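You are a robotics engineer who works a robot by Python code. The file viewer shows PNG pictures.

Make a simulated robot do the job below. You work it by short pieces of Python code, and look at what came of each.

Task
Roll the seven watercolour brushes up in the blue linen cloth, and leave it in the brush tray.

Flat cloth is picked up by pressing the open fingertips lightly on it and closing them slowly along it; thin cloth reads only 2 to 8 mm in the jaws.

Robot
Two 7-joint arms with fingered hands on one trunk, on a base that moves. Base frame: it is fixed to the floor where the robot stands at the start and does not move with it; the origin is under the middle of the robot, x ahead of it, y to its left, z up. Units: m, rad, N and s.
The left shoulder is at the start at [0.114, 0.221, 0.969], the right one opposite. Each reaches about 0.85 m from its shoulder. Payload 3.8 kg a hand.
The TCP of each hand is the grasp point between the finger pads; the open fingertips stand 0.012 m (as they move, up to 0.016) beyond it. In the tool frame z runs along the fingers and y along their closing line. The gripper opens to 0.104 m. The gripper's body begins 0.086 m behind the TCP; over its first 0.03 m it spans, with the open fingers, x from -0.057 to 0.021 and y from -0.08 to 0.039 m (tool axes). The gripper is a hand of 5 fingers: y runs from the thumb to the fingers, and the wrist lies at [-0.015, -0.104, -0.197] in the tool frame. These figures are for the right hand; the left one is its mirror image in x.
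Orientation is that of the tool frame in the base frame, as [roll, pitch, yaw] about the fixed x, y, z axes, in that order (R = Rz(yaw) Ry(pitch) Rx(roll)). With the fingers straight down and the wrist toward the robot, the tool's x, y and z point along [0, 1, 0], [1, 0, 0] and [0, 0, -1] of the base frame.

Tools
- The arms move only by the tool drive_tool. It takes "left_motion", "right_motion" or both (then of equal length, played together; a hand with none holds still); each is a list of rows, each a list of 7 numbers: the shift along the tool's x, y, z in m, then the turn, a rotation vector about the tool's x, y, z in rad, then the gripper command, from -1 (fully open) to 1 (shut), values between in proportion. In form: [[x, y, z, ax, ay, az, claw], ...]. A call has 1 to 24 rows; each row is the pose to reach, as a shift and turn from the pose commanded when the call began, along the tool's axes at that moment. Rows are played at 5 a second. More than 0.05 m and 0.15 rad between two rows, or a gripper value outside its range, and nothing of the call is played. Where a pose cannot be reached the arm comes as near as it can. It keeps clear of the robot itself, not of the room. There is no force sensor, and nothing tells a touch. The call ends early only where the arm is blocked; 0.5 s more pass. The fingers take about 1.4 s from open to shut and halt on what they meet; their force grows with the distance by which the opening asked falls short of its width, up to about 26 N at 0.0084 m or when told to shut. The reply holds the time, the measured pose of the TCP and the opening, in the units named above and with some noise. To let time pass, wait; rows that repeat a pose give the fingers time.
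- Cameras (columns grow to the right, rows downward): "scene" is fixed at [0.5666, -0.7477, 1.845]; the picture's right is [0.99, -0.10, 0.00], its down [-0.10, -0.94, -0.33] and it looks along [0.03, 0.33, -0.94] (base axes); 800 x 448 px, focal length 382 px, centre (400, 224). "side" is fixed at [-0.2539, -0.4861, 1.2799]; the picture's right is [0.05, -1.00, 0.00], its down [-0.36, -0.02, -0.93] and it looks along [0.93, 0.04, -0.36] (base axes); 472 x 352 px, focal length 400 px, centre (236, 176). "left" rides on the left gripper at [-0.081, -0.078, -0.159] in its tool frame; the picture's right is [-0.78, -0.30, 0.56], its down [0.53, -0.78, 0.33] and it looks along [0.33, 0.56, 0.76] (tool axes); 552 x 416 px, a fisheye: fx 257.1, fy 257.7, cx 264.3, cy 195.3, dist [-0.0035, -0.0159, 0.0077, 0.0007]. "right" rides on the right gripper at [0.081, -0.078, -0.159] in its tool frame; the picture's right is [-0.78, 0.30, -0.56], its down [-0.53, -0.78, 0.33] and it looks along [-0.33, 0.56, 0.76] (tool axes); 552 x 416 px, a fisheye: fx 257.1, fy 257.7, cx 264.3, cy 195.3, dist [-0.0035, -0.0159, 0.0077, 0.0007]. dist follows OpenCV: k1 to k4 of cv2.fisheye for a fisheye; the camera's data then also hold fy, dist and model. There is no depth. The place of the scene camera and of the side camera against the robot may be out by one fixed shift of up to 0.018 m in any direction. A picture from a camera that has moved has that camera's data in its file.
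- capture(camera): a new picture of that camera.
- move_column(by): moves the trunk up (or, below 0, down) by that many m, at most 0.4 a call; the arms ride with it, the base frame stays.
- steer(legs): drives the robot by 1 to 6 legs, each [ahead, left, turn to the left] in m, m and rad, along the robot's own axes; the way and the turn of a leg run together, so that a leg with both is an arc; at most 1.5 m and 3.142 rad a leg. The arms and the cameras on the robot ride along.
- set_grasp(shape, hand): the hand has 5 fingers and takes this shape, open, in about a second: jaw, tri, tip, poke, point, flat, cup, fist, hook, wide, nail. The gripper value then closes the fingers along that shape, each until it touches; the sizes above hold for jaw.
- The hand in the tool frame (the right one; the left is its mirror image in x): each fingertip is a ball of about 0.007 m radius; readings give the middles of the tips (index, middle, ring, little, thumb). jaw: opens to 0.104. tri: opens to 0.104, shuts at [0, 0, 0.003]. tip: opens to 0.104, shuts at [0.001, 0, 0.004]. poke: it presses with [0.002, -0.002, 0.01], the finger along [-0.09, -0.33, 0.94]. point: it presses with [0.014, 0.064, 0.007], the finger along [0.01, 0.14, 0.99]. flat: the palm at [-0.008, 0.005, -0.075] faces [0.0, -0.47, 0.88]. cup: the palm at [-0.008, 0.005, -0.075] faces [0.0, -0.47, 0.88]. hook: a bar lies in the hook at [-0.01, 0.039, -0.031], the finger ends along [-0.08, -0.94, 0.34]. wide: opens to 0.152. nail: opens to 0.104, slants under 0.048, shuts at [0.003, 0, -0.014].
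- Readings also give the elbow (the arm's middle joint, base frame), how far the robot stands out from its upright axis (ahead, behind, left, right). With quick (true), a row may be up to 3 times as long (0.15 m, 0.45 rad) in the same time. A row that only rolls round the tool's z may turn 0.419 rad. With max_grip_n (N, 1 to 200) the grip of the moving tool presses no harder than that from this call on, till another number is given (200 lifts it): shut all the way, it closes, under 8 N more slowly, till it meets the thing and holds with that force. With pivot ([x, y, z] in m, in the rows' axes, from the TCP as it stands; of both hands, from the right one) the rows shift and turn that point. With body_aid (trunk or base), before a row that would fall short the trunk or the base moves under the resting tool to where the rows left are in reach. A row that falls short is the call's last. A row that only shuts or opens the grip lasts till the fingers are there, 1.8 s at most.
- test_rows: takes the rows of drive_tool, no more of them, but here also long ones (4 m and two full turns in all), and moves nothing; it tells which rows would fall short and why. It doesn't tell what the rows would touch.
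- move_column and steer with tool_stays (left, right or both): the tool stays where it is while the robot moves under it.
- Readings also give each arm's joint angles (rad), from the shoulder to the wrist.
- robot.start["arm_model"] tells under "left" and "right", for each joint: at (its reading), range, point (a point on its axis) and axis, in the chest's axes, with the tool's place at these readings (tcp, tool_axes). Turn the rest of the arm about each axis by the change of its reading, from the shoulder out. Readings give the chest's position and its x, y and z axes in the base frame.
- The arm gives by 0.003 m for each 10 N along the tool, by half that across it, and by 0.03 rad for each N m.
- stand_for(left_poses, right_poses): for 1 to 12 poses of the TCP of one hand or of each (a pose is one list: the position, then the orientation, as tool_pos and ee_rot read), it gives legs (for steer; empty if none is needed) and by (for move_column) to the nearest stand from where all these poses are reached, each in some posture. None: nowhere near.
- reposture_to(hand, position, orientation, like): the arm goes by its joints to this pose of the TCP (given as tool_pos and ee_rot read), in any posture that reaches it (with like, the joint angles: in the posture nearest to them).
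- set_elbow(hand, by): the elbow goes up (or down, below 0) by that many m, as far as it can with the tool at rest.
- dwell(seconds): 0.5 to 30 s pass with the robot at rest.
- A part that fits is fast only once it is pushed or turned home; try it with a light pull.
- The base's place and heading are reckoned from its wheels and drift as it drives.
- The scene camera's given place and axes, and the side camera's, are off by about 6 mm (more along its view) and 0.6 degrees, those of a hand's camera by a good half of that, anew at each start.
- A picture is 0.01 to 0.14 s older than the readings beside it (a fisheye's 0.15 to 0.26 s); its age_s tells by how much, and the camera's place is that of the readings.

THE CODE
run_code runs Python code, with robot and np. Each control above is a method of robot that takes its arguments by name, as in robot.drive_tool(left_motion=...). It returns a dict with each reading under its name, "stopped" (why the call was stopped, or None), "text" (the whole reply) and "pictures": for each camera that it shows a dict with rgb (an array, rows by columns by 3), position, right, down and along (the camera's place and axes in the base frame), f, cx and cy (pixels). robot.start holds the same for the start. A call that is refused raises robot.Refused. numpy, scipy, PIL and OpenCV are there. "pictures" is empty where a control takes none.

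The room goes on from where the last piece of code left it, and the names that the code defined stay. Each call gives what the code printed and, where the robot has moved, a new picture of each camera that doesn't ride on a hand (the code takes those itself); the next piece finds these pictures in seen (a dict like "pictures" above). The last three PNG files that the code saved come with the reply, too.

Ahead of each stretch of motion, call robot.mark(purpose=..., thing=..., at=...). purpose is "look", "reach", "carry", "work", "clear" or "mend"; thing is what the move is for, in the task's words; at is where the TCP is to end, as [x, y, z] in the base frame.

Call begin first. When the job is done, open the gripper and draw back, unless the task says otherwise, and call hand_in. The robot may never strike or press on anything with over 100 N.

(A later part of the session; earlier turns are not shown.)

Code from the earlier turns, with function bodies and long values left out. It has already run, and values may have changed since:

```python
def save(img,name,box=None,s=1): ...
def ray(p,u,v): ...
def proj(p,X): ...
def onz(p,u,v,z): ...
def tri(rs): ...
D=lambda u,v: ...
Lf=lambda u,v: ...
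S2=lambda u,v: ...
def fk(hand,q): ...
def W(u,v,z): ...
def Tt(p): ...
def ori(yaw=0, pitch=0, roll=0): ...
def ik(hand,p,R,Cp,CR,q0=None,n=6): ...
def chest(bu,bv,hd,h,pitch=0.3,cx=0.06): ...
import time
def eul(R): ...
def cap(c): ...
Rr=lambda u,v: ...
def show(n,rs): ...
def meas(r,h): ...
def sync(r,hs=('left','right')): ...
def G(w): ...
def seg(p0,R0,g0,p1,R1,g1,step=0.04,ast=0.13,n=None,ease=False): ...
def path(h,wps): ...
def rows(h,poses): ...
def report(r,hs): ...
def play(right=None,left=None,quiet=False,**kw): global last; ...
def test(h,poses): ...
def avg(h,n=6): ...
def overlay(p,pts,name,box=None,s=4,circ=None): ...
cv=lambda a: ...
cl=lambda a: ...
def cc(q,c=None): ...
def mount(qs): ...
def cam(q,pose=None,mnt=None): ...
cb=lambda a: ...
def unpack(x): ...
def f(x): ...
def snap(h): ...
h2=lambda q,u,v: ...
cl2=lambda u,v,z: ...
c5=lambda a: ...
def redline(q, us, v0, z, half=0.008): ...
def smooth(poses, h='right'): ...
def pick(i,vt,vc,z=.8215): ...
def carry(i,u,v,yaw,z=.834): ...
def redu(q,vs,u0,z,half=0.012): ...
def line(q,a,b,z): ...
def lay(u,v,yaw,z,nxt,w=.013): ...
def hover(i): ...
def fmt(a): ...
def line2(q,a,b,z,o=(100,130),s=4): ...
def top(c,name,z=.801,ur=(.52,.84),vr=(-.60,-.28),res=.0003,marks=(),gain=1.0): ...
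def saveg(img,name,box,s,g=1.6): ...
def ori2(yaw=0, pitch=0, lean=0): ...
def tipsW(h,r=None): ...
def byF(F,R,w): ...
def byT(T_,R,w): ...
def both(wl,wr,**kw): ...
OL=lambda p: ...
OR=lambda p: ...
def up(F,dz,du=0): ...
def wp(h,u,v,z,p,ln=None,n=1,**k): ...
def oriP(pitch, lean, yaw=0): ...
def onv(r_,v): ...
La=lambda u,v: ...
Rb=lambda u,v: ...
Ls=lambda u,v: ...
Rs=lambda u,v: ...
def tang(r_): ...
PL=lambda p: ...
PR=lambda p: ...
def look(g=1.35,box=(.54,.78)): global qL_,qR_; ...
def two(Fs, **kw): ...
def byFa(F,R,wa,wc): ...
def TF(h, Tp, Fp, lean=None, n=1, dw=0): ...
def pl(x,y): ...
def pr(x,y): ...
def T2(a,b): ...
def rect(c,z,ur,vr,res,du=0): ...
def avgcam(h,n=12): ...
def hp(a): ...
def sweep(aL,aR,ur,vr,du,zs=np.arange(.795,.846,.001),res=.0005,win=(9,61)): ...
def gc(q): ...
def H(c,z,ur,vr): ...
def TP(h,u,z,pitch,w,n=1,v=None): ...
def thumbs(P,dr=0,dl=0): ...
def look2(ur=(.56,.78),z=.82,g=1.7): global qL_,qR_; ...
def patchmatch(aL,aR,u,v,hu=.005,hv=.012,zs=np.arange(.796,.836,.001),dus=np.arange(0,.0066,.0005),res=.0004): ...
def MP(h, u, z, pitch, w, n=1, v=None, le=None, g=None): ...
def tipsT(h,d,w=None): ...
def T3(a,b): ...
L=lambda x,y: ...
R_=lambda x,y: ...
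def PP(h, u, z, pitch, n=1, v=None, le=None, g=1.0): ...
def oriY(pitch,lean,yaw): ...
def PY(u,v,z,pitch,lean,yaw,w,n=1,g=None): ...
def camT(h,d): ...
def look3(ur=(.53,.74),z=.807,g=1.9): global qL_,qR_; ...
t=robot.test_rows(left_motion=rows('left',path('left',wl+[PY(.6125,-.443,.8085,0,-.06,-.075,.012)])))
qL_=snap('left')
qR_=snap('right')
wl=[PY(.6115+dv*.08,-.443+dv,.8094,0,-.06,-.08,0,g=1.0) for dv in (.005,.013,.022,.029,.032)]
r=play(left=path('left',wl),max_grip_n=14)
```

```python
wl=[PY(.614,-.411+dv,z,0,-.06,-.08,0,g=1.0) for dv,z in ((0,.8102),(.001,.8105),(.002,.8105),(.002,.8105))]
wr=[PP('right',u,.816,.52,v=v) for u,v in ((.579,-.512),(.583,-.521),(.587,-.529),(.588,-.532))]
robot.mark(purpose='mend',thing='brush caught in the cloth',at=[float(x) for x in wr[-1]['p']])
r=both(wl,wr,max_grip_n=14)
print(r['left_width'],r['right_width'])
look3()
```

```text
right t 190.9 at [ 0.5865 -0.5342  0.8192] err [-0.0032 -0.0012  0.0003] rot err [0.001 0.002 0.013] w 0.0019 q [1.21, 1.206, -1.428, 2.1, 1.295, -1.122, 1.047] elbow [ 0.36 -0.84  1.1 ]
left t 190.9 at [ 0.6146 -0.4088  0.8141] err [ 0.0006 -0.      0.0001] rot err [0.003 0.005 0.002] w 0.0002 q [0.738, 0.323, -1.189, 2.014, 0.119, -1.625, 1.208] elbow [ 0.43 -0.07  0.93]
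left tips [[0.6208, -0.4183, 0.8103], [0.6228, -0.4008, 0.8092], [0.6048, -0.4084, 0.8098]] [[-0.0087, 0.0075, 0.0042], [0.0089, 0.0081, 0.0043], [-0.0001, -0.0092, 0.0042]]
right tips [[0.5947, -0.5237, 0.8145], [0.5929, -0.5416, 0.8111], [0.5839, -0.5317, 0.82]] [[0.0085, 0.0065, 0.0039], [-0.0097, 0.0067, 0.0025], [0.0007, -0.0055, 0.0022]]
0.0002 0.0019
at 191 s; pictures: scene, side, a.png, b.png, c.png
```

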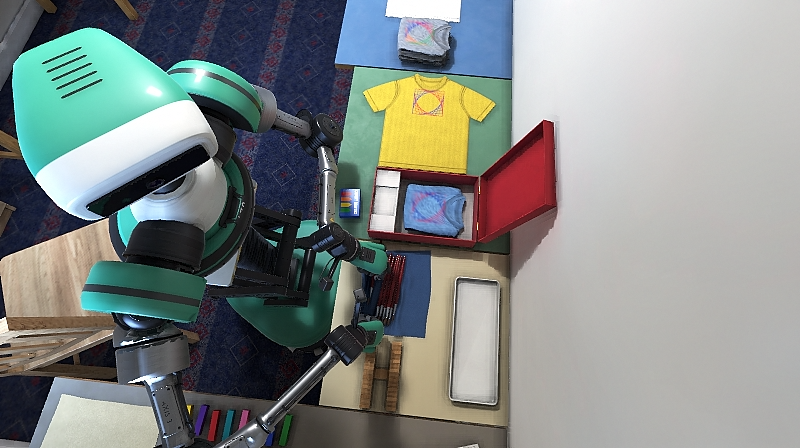

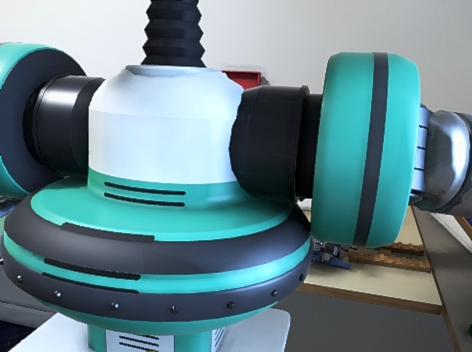

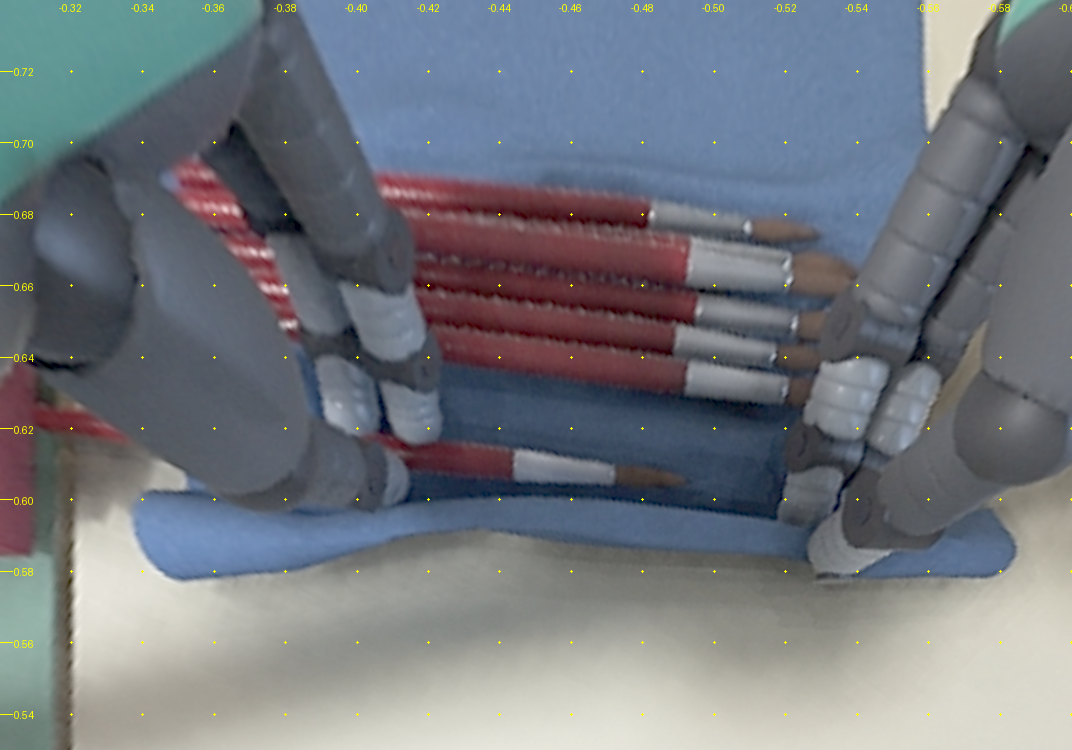

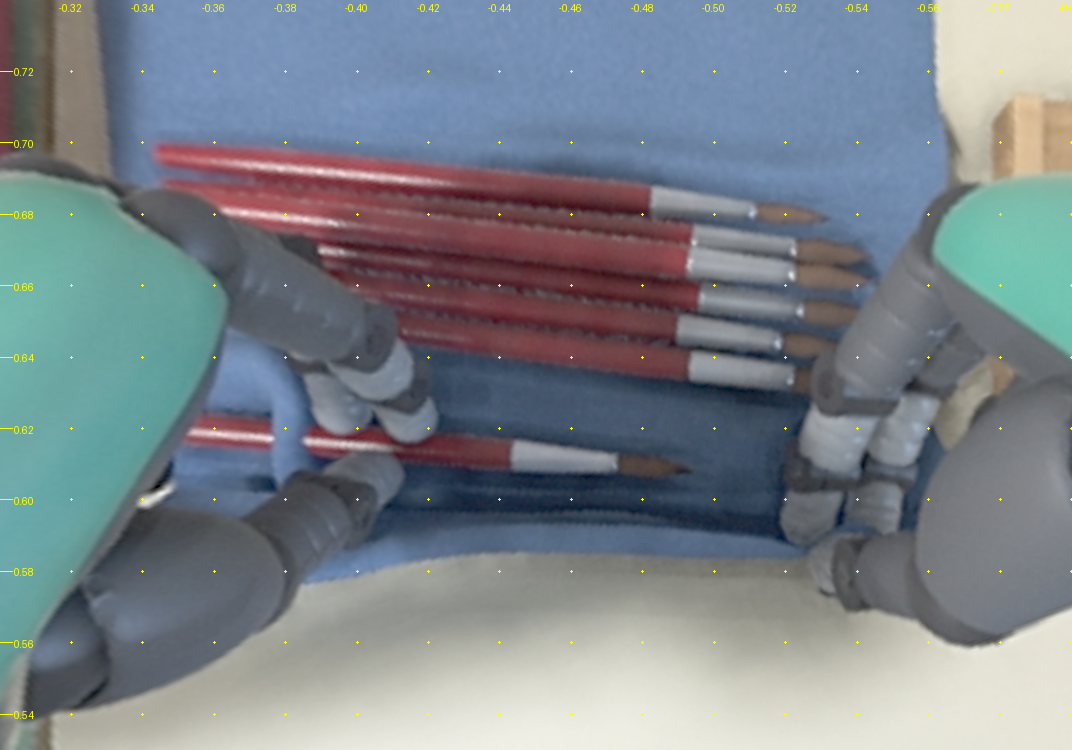

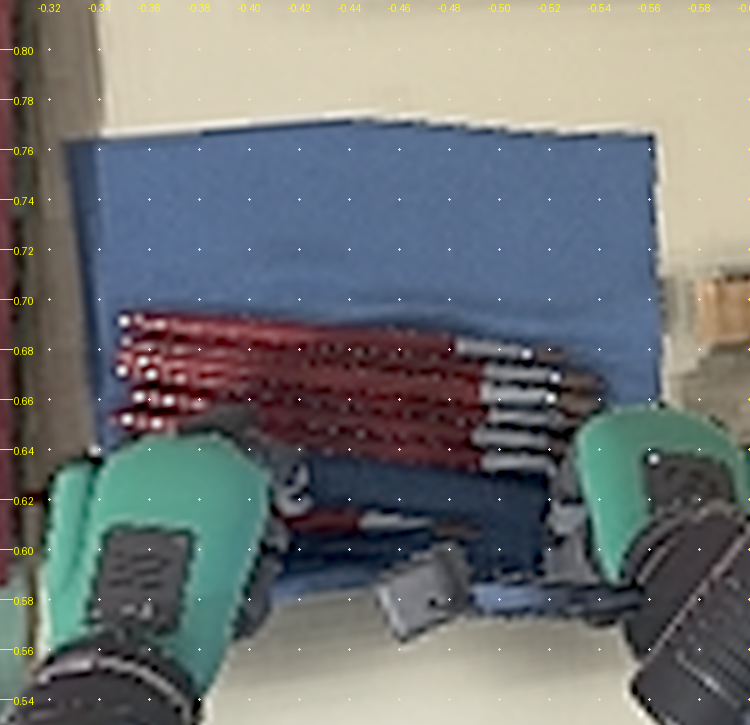

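```python
def MY(h,u,v,z,pitch,le,yaw,w,n=1):
    s=1 if h=='left' else -1
    R=oriY(pitch,-s*le,yaw);return dict(p=W(u,v,z)-R@np.array([s*.0088,w/2+.007,.004]),R=R,g=G(w),n=n)
l0=dict(n=1)
wl=[l0,l0,PY(.614,-.409,.8115,0,-.06,-.08,.013),PY(.614,-.408,.824,0,-.09,-.07,.014),PY(.612,-.396,.838,.04,-.18,-.04,.012),PY(.607,-.385,.842,.12,-.24,0,.008),PY(.602,-.381,.842,.25,-.24,0,.006),PY(.598,-.380,.840,.38,-.22,0,.006),PY(.596,-.379,.834,.50,-.17,0,.006),
    MY('left',.602,-.369,.818,.53,.15,0,.006),MY('left',.6025,-.368,.810,.53,.15,0,.006),MY('left',.6025,-.368,.8068,.53,.15,0,.006),l0,l0]
wr=[PP('right',.580,.8155,.50,v=-.531),PP('right',.572,.815,.44,v=-.530),PY(.572,-.530,.8165,.42,.29,0,.016),PY(.573,-.532,.828,.40,.30,0,.02),PY(.577,-.536,.842,.34,.31,0,.02),PY(.584,-.534,.848,.22,.31,0,.018),PY(.592,-.527,.849,.10,.30,-.01,.016),PY(.599,-.515,.847,0,.27,-.02,.014),PY(.604,-.497,.843,-.04,.22,-.04,.013),
    PY(.608,-.475,.838,-.04,.16,-.06,.012),PY(.610,-.455,.833,-.03,.11,-.07,.012),PY(.6115,-.441,.827,-.01,.07,-.08,.012),PY(.612,-.436,.823,0,.06,-.08,.012),PY(.612,-.435,.822,0,.06,-.08,.012)]
a=path('left',wl);b=path('right',wr)
for x,y in zip(a,b):
    c1=camT('left',dict(p=x[0],R=x[1]));c2=camT('right',dict(p=y[0],R=y[1]));print(c1.round(3),c2.round(3),np.linalg.norm(c1-c2).round(3))
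t=robot.test_rows(left_motion=rows('left',a),right_motion=rows('right',b));print(t['text'][:500])
```

```text
[ 0.531 -0.474  0.978] [ 0.597 -0.5    1.01 ] 0.079
[ 0.531 -0.474  0.978] [ 0.578 -0.499  1.01 ] 0.062
[ 0.531 -0.474  0.979] [ 0.574 -0.499  1.012] 0.06
[ 0.532 -0.468  0.993] [ 0.571 -0.503  1.023] 0.06
[ 0.539 -0.444  1.015] [ 0.563 -0.508  1.037] 0.072
[ 0.551 -0.425  1.027] [ 0.547 -0.506  1.04 ] 0.082
[ 0.57  -0.421  1.033] [ 0.533 -0.497  1.035] 0.085
[ 0.591 -0.424  1.033] [ 0.522 -0.479  1.025] 0.089
[ 0.611 -0.431  1.024] [ 0.521 -0.45   1.016] 0.092
[ 0.614 -0.433  1.013] [ 0.527 -0.416  1.008] 0.09
[ 0.615 -0.432  1.005] [ 0.532 -0.387  1.001] 0.095
[ 0.615 -0.432  1.002] [ 0.538 -0.365  0.994] 0.103
[ 0.615 -0.432  1.002] [ 0.54  -0.359  0.99 ] 0.106
[ 0.615 -0.432  1.002] [ 0.54  -0.358  0.989] 0.106
every row is in reach
left fingertips at the last pose, as now bent (base frame): [[0.51, -0.502, 0.81], [0.512, -0.484, 0.808], [0.539, -0.464, 0.871], [0.544, -0.452, 0.875], [0.497, -0.49, 0.817]]
right fingertips at the last pose, as now bent (base frame): [[0.515, -0.548, 0.822], [0.509, -0.565, 0.822], [0.494, -0.581, 0.889], [0.489, -0.592, 0.893], [0.501, -0.551, 0.824]]
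at 191 s; pictures: scene, side
```

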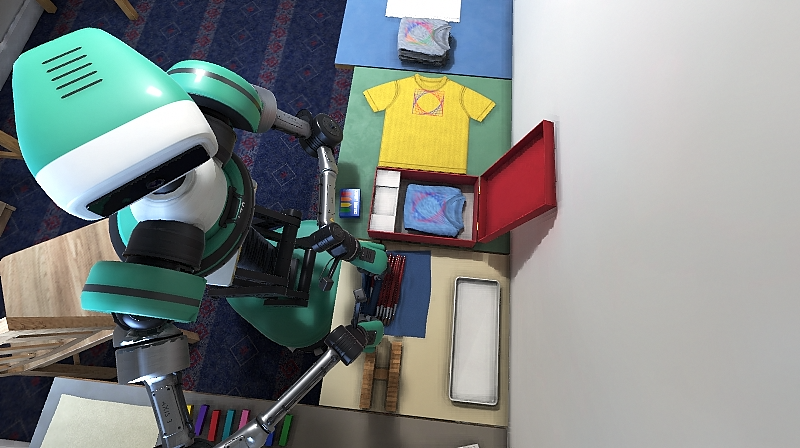

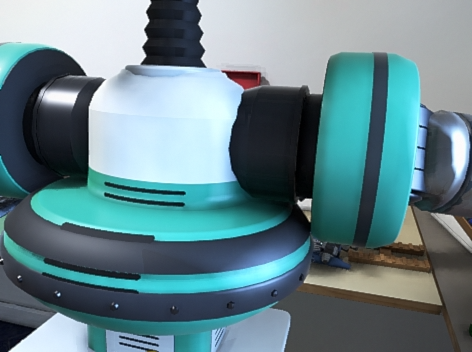

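```python
wl2=wl[:9]+[MY('left',.600,-.369,.828,.53,.15,0,.006)]+[l0]*4
robot.mark(purpose='mend',thing='brush caught in the cloth',at=[float(x) for x in wr[-1]['p']])
r=both(wl2,wr,max_grip_n=14)
look3()
```

```text
right t 194.4 at [ 0.6086 -0.4385  0.8237] err [-0.0034 -0.0033 -0.0018] rot err [ 0.004 -0.002  0.006] w 0.013 q [1.124, 0.852, -1.499, 2.299, 0.408, -1.466, 1.562] elbow [ 0.43 -0.77  1.04]
left t 194.4 at [ 0.5955 -0.3785  0.8382] err [ 0.0015 -0.0014  0.0006] rot err [0.002 0.002 0.003] w 0.0057 q [0.745, 0.284, -0.876, 1.894, 0.661, -1.855, 1.145] elbow [ 0.44 -0.08  0.93]
left tips [[0.6015, -0.3866, 0.8302], [0.5996, -0.369, 0.8271], [0.5834, -0.3773, 0.8414]] [[-0.009, 0.0102, 0.004], [0.009, 0.0101, 0.005], [0.0001, -0.0111, 0.0021]]
right tips [[0.6256, -0.4266, 0.8218], [0.6246, -0.4445, 0.8212], [0.5987, -0.4338, 0.8226]] [[0.0094, 0.0129, 0.0043], [-0.0085, 0.0133, 0.0038], [0.0002, -0.0134, 0.0029]]
at 194 s; pictures: scene, side, a.png, b.png, c.png
```

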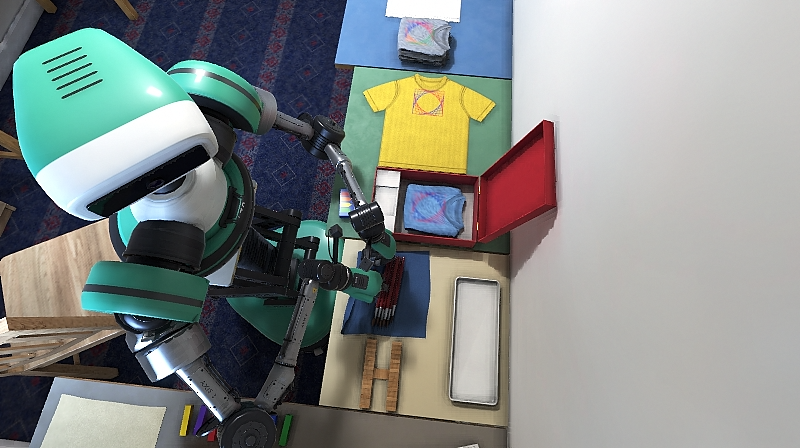

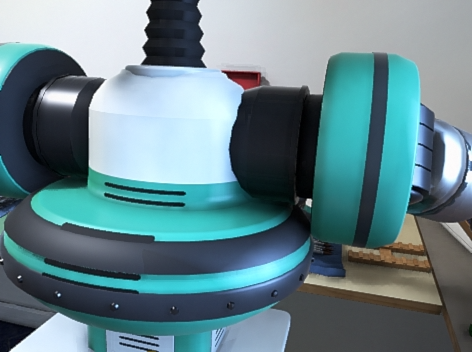

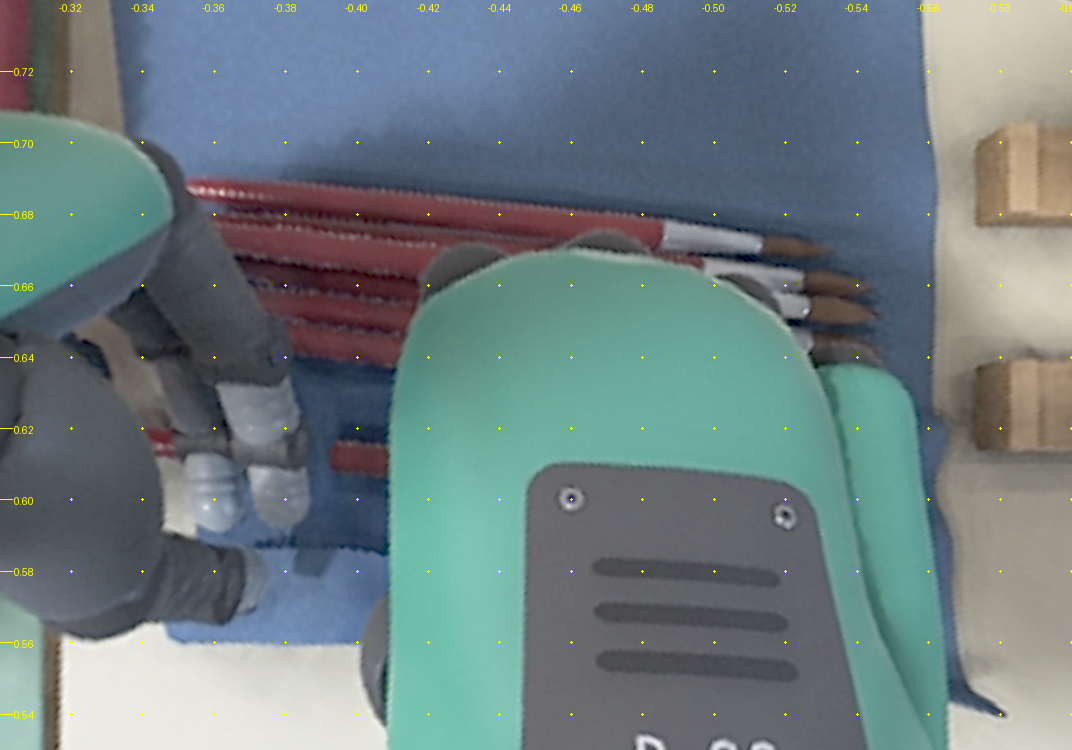

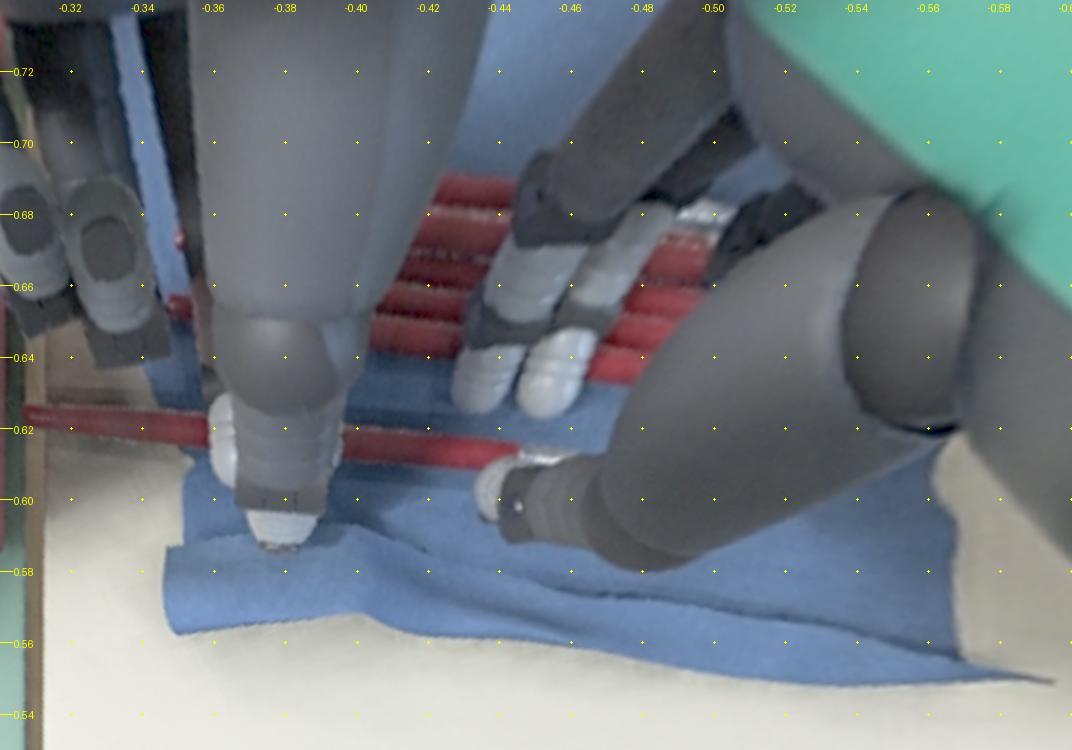

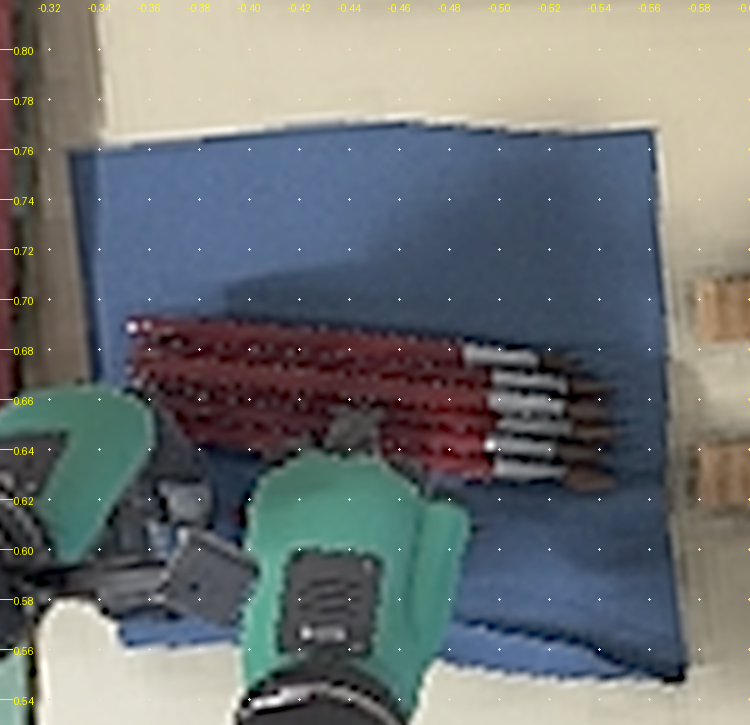

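```python
wl=[MY('left',.598,-.369,z,.53,.15,0,.006) for z in (.817,.809,.8066)]
wr=[PY(.6122,-.435,z,0,.06,-.09,.012) for z in (.815,.8105,.8088)]
robot.mark(purpose='mend',thing='brush caught in the cloth',at=[float(x) for x in W(.605,-.53,.813)])
r=both(wl,wr,max_grip_n=14)
r=play(right=path('right',[dict(g=1.0,n=1)]),max_grip_n=14)
tp=np.array(r['right_fingertips']);gap=(tp[0,1]+tp[1,1])/2-tp[4,1];print('gap',gap,tp[[0,1,4]].tolist())
if gap>.0165:
    wr=[PY(.6122-dv*.08,-.435-dv,.8096,0,.06,-.09,0,g=1.0) for dv in (.005,.016,.030,.045,.060,.075,.087,.094)]
    r=play(right=path('right',wr),max_grip_n=14);print(r['right_fingertips'])
look3()
```

```text
right t 195.6 at [ 0.6085 -0.4374  0.8127] err [-0.0037 -0.0022  0.0004] rot err [ 0.003 -0.003  0.005] w 0.0132 q [1.103, 0.845, -1.513, 2.278, 0.377, -1.454, 1.576] elbow [ 0.43 -0.77  1.04]
left t 195.6 at [ 0.5948 -0.3781  0.8212] err [ 0.0028 -0.001   0.005 ] rot err [-0.012  0.002  0.009] w 0.0045 q [0.735, 0.304, -0.909, 1.885, 0.648, -1.801, 1.15] elbow [ 0.44 -0.07  0.93]
left tips [[0.5988, -0.3854, 0.8101], [0.5951, -0.3688, 0.8112], [0.5814, -0.3773, 0.82]] [[-0.0079, 0.0089, 0.0031], [0.0086, 0.0052, 0.0015], [0.0001, -0.0111, 0.0021]]
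right tips [[0.6259, -0.4268, 0.8086], [0.6247, -0.4446, 0.808], [0.5972, -0.4338, 0.8094]] [[0.0094, 0.0129, 0.0043], [-0.0085, 0.0133, 0.0038], [-0.0001, -0.015, 0.0029]]
right t 196.3 at [ 0.6084 -0.4376  0.8135] err [-0.0038 -0.0024  0.0012] rot err [ 0.001 -0.003  0.005] w 0.0043 q [1.105, 0.845, -1.511, 2.278, 0.377, -1.454, 1.574] elbow [ 0.43 -0.77  1.04]
gap 0.02135 [[0.0097, 0.0056, 0.0054], [-0.0089, 0.0071, 0.0053], [-0.0001, -0.015, 0.0029]]
right t 199.2 at [ 0.6011 -0.5303  0.8138] err [-0.0035 -0.0011  0.0007] rot err [ 0.004 -0.002  0.005] w 0.0 q [1.094, 1.21, -1.504, 2.382, 0.412, -1.21, 1.485] elbow [ 0.35 -0.84  1.09]
[[0.0067, 0.0003, 0.0029], [-0.0081, -0.0008, 0.0028], [-0.0252, -0.0048, -0.0648], [-0.0372, -0.0047, -0.0695], [0.0008, -0.0077, 0.0016]]
at 202 s; pictures: scene, side, a.png, b.png, c.png
```

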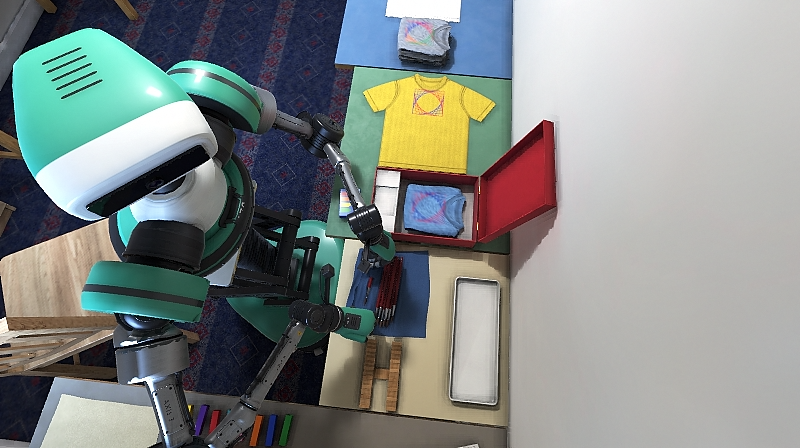

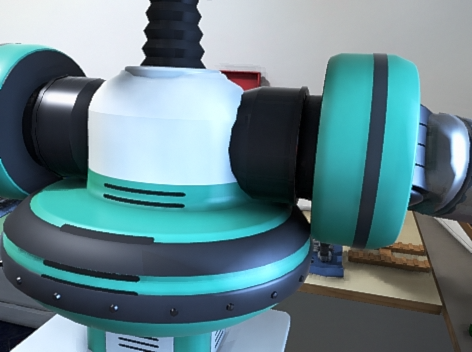

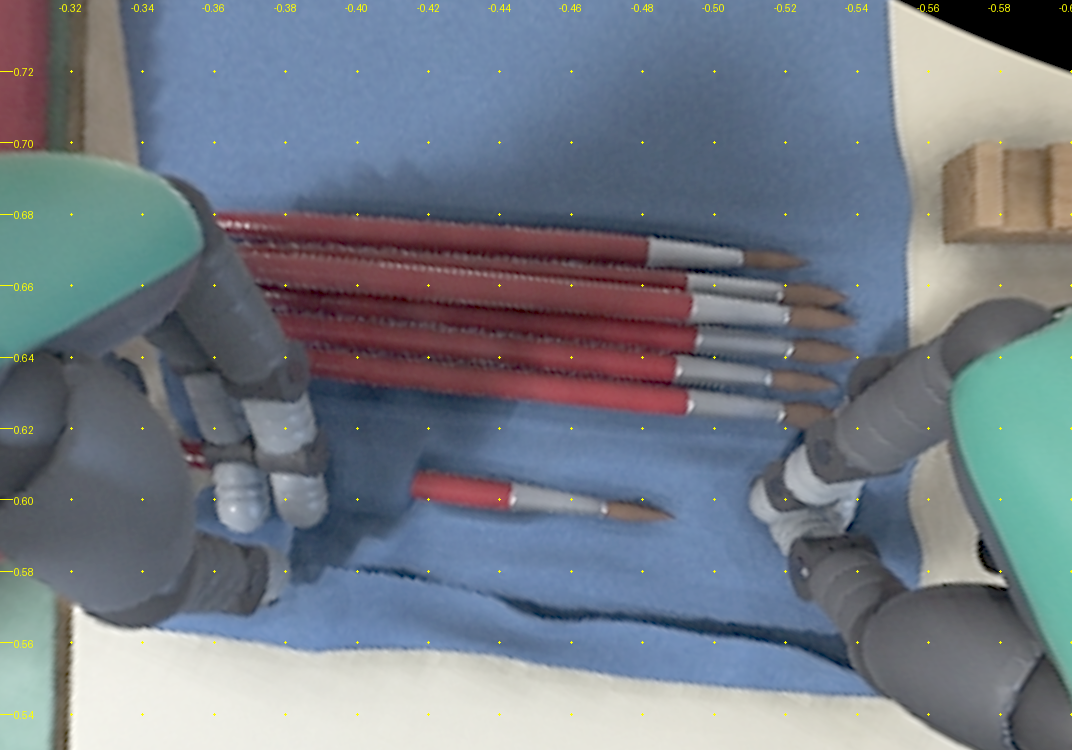

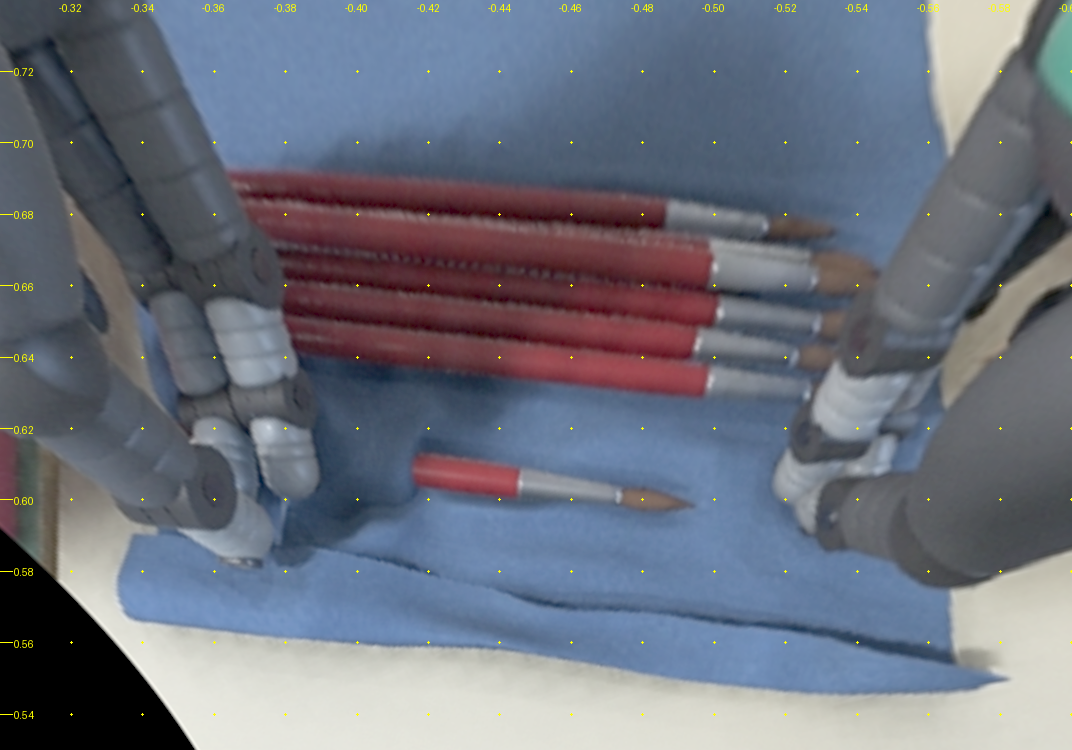

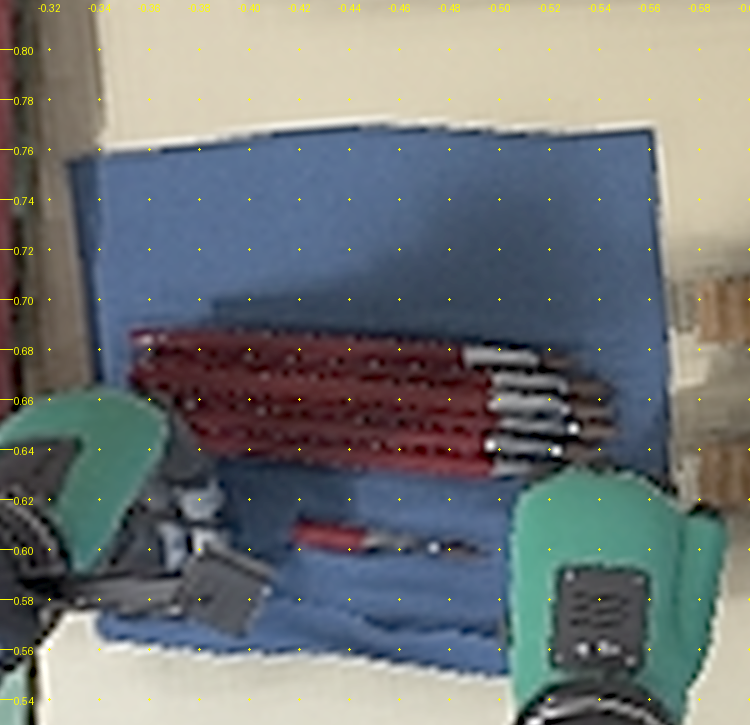

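```python
print(robot.start['arm_model']['right']['range'])
wl=[MY('left',.597,-.369,.818,.53,.15,0,.006),MY('left',.590,-.367,.822,.52,.15,0,.006),MY('left',.580,-.365,.820,.50,.15,0,.006),MY('left',.577,-.364,.812,.50,.15,0,.006),MY('left',.577,-.364,.8075,.50,.15,0,.006),l0]
wr=[PY(.605,-.527,.819,0,.06,-.09,.004),PY(.604,-.505,.828,.01,.06,-.10,.009),PY(.604,-.475,.829,.02,.06,-.12,.009),PY(.604,-.450,.825,.03,.06,-.13,.009),PY(.6045,-.440,.821,.03,.06,-.135,.009),PY(.6045,-.439,.820,.03,.06,-.135,.009)]
a=path('left',wl);b=path('right',wr)
print([np.linalg.norm(camT('left',dict(p=x[0],R=x[1]))-camT('right',dict(p=y[0],R=y[1]))).round(3) for x,y in zip(a,b)])
robot.mark(purpose='mend',thing='brush caught in the cloth',at=[float(x) for x in wr[-1]['p']])
r=both(wl,wr,max_grip_n=14)
look3()
```

```text
[[-1.15192, 2.96706], [-0.40143, 2.56563], [-2.56563, 2.56563], [0.03491, 2.51327], [-2.86234, 2.86234], [-2.00713, 2.00713], [-3.00197, 3.00197]]
[np.float64(0.082), np.float64(0.069), np.float64(0.061), np.float64(0.073), np.float64(0.081), np.float64(0.082)]
right t 204.1 at [ 0.6005 -0.4411  0.8246] err [-0.0041 -0.0019  0.0011] rot err [ 0.001 -0.005  0.004] w 0.0098 q [1.127, 0.848, -1.499, 2.311, 0.435, -1.515, 1.607] elbow [ 0.43 -0.77  1.04]
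left t 204.1 at [ 0.5712 -0.3715  0.8181] err [0.0004 0.0006 0.0012] rot err [-0.002  0.006  0.003] w 0.0047 q [0.681, 0.349, -0.925, 1.991, 0.616, -1.812, 1.19] elbow [ 0.43 -0.05  0.93]
left tips [[0.5788, -0.3822, 0.8102], [0.5765, -0.3645, 0.8075], [0.56, -0.3723, 0.8204]] [[-0.0097, 0.0103, 0.0035], [0.0083, 0.0095, 0.0043], [0.0001, -0.0111, 0.0021]]
right tips [[0.6163, -0.4319, 0.8193], [0.6157, -0.4488, 0.819], [0.593, -0.4376, 0.8207]] [[0.0086, 0.0108, 0.0044], [-0.0082, 0.0124, 0.0036], [-0.0001, -0.0116, 0.0031]]
at 205 s; pictures: scene, side, a.png, b.png, c.png
```

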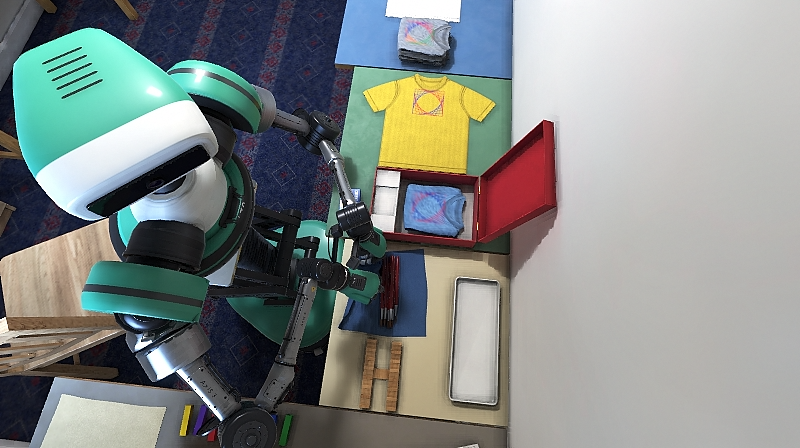

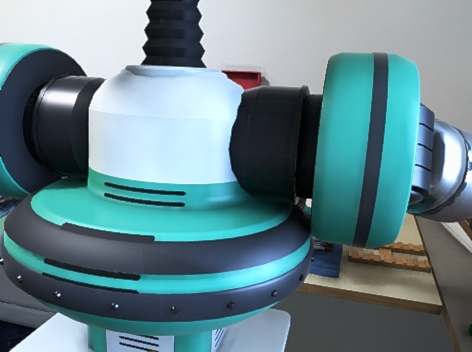

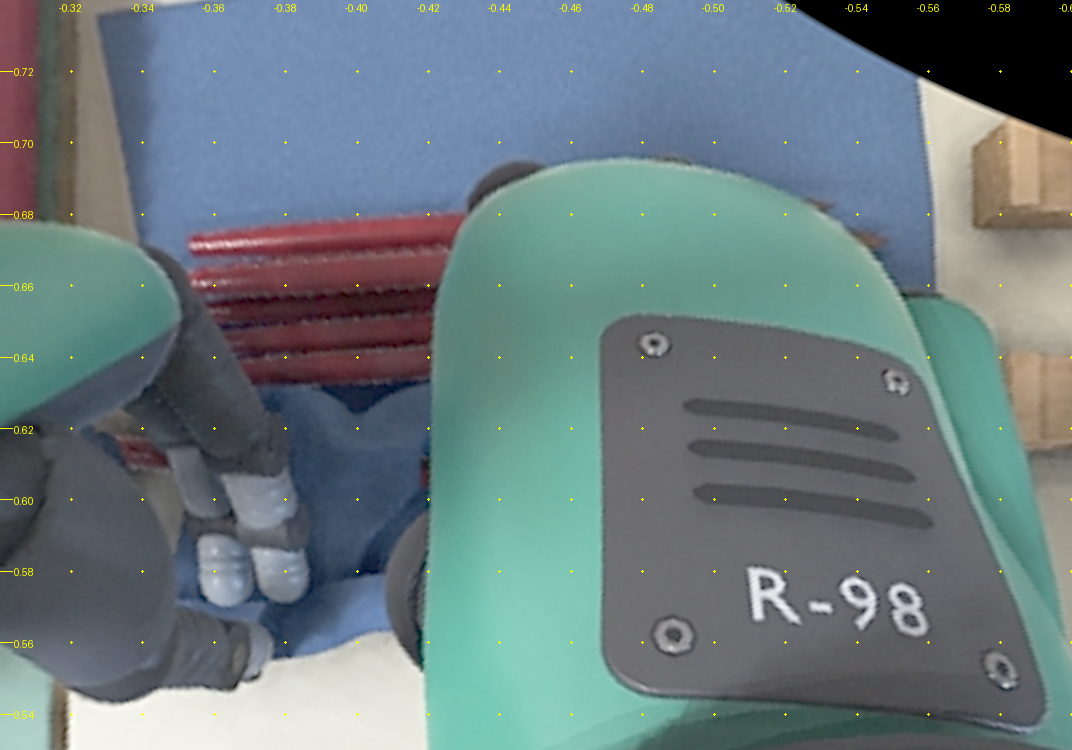

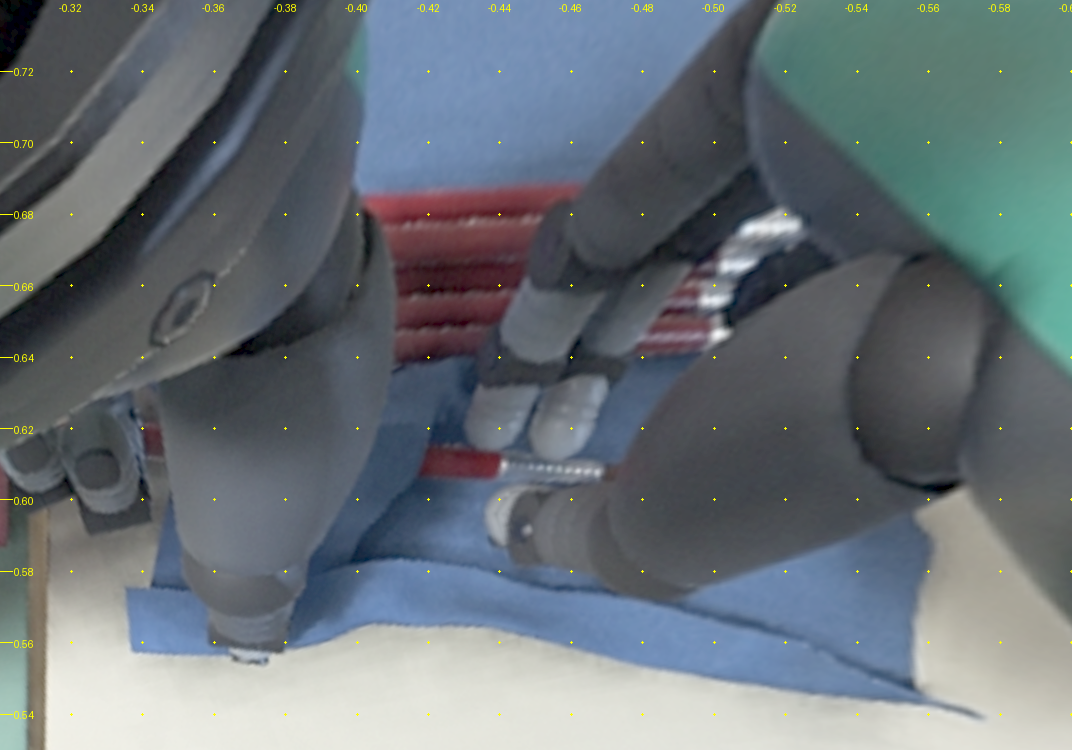

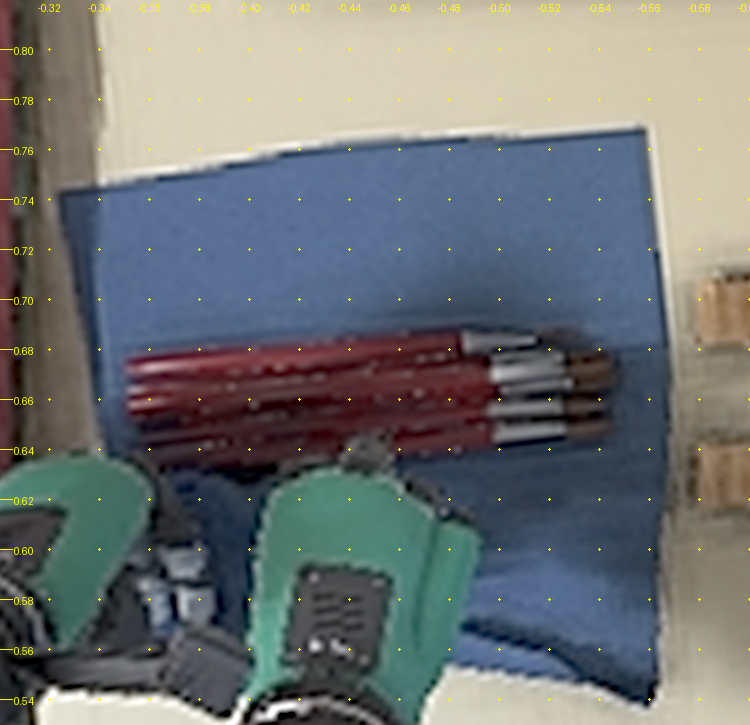

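```python
wr=[PY(.608,-.442,.817,.03,.06,-.09,.0095),PY(.6092,-.442,.8115,.03,.06,-.06,.0095),PY(.6092,-.442,.809,.03,.06,-.06,.0095)]
robot.mark(purpose='mend',thing='brush caught in the cloth',at=[float(x) for x in W(.607,-.48,.813)])
r=play(right=path('right',wr),max_grip_n=14)
r=play(right=path('right',[dict(g=1.0,n=1)]),max_grip_n=14)
tp=np.array(r['right_fingertips']);gap=(tp[0,1]+tp[1,1])/2-tp[4,1];print('gap',gap,tp[[0,1,4]].tolist())
if gap>.0155:
    wr=[PY(.6092-dv*.05,-.442-dv,.8094,.03,.06,-.06,0,g=1.0) for dv in (.004,.013,.024,.034,.040)]
    r=play(right=path('right',wr),max_grip_n=14);print(r['right_fingertips'])
look3()
```

```text
right t 205.6 at [ 0.6075 -0.4446  0.8131] err [-0.0018 -0.0024  0.0006] rot err [ 0.002 -0.002  0.005] w 0.0098 q [1.119, 0.883, -1.51, 2.286, 0.428, -1.41, 1.536] elbow [ 0.42 -0.78  1.04]
right t 206.3 at [ 0.607  -0.4443  0.8135] err [-0.0023 -0.0021  0.001 ] rot err [ 0.002 -0.002  0.005] w 0.003 q [1.119, 0.883, -1.51, 2.288, 0.426, -1.414, 1.538] elbow [ 0.42 -0.78  1.04]
gap 0.01905 [[0.009, 0.009, 0.0042], [-0.0078, 0.0085, 0.003], [-0.0009, -0.0103, 0.003]]
right t 207.8 at [ 0.6048 -0.4845  0.8167] err [-0.0025 -0.0023  0.0038] rot err [ 0.    -0.001  0.006] w 0.0012 q [1.105, 1.04, -1.489, 2.342, 0.443, -1.319, 1.489] elbow [ 0.39 -0.81  1.06]
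[[0.0079, 0.0069, 0.0031], [-0.0096, 0.0058, 0.003], [-0.025, -0.0064, -0.0621], [-0.0375, -0.0073, -0.0674], [-0.0002, -0.004, 0.0018]]
at 208 s; pictures: scene, side, a.png, b.png, c.png
```

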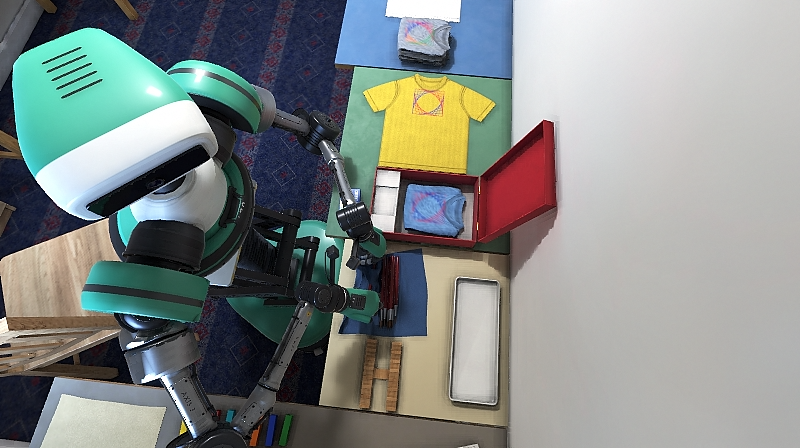

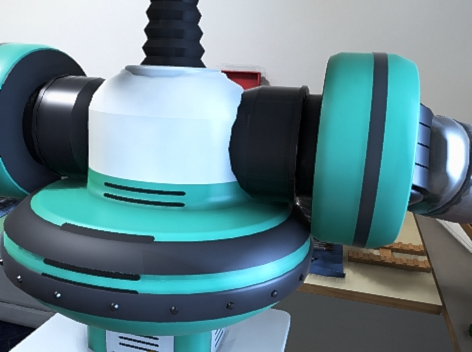

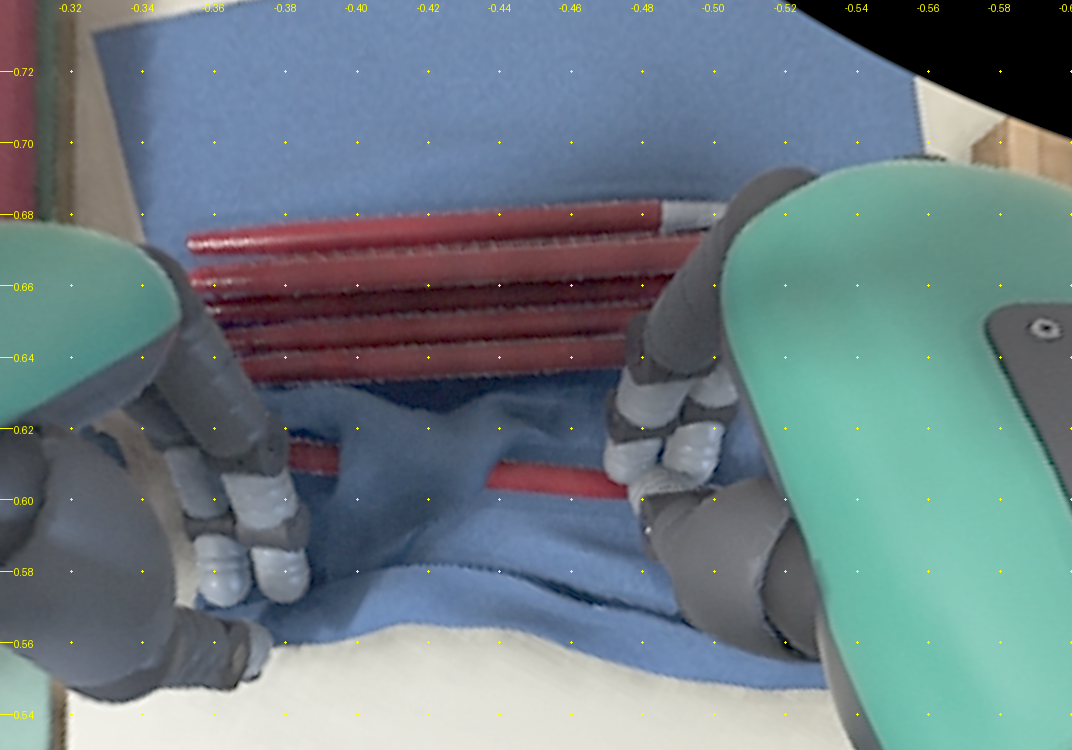

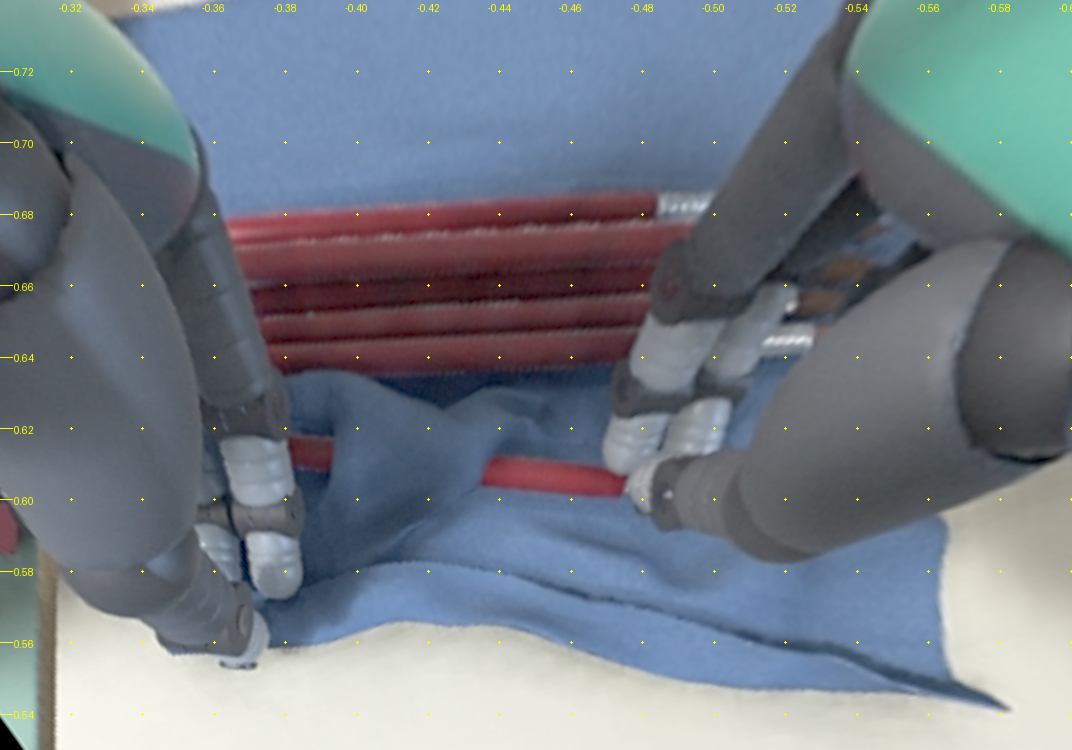

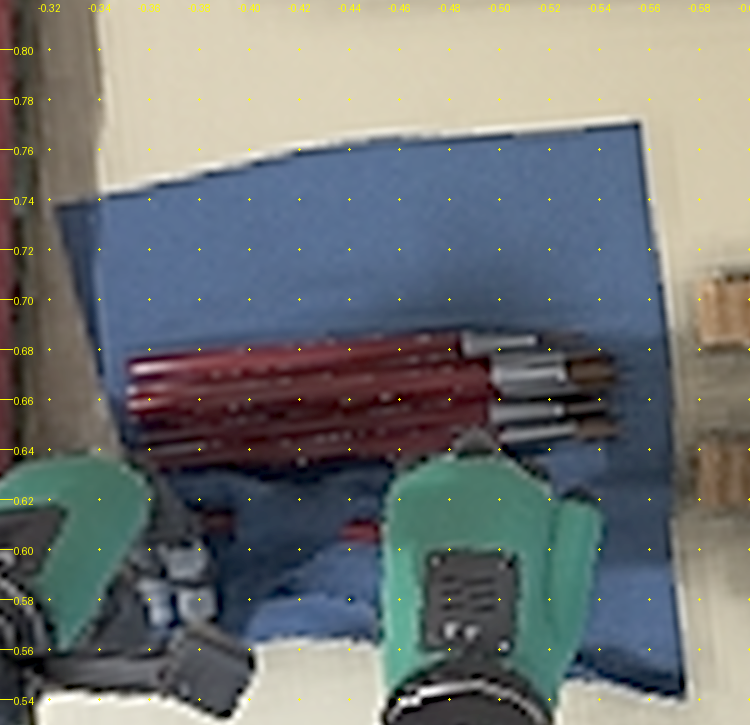

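```python
wr=[PY(.6072-dv*.06,-.482-dv,.8100,.03+dv*.6,.06,-.06,0,g=1.0) for dv in (.005,.016,.029,.040,.046)]
robot.mark(purpose='mend',thing='brush caught in the cloth',at=[float(x) for x in wr[-1]['p']])
r=play(right=path('right',wr),max_grip_n=14);print(r['right_fingertips'])
look3()
```

```text
right t 209.5 at [ 0.601  -0.5297  0.8157] err [-0.0036 -0.0015  0.0022] rot err [0.001 0.    0.004] w 0.0012 q [1.131, 1.206, -1.496, 2.363, 0.522, -1.194, 1.415] elbow [ 0.36 -0.84  1.09]
[[0.0087, 0.0061, 0.0031], [-0.0081, 0.0056, 0.0029], [-0.0247, -0.0067, -0.06], [-0.0364, -0.0067, -0.0653], [-0.0002, -0.004, 0.0018]]
at 212 s; pictures: scene, side, a.png, b.png, c.png
```

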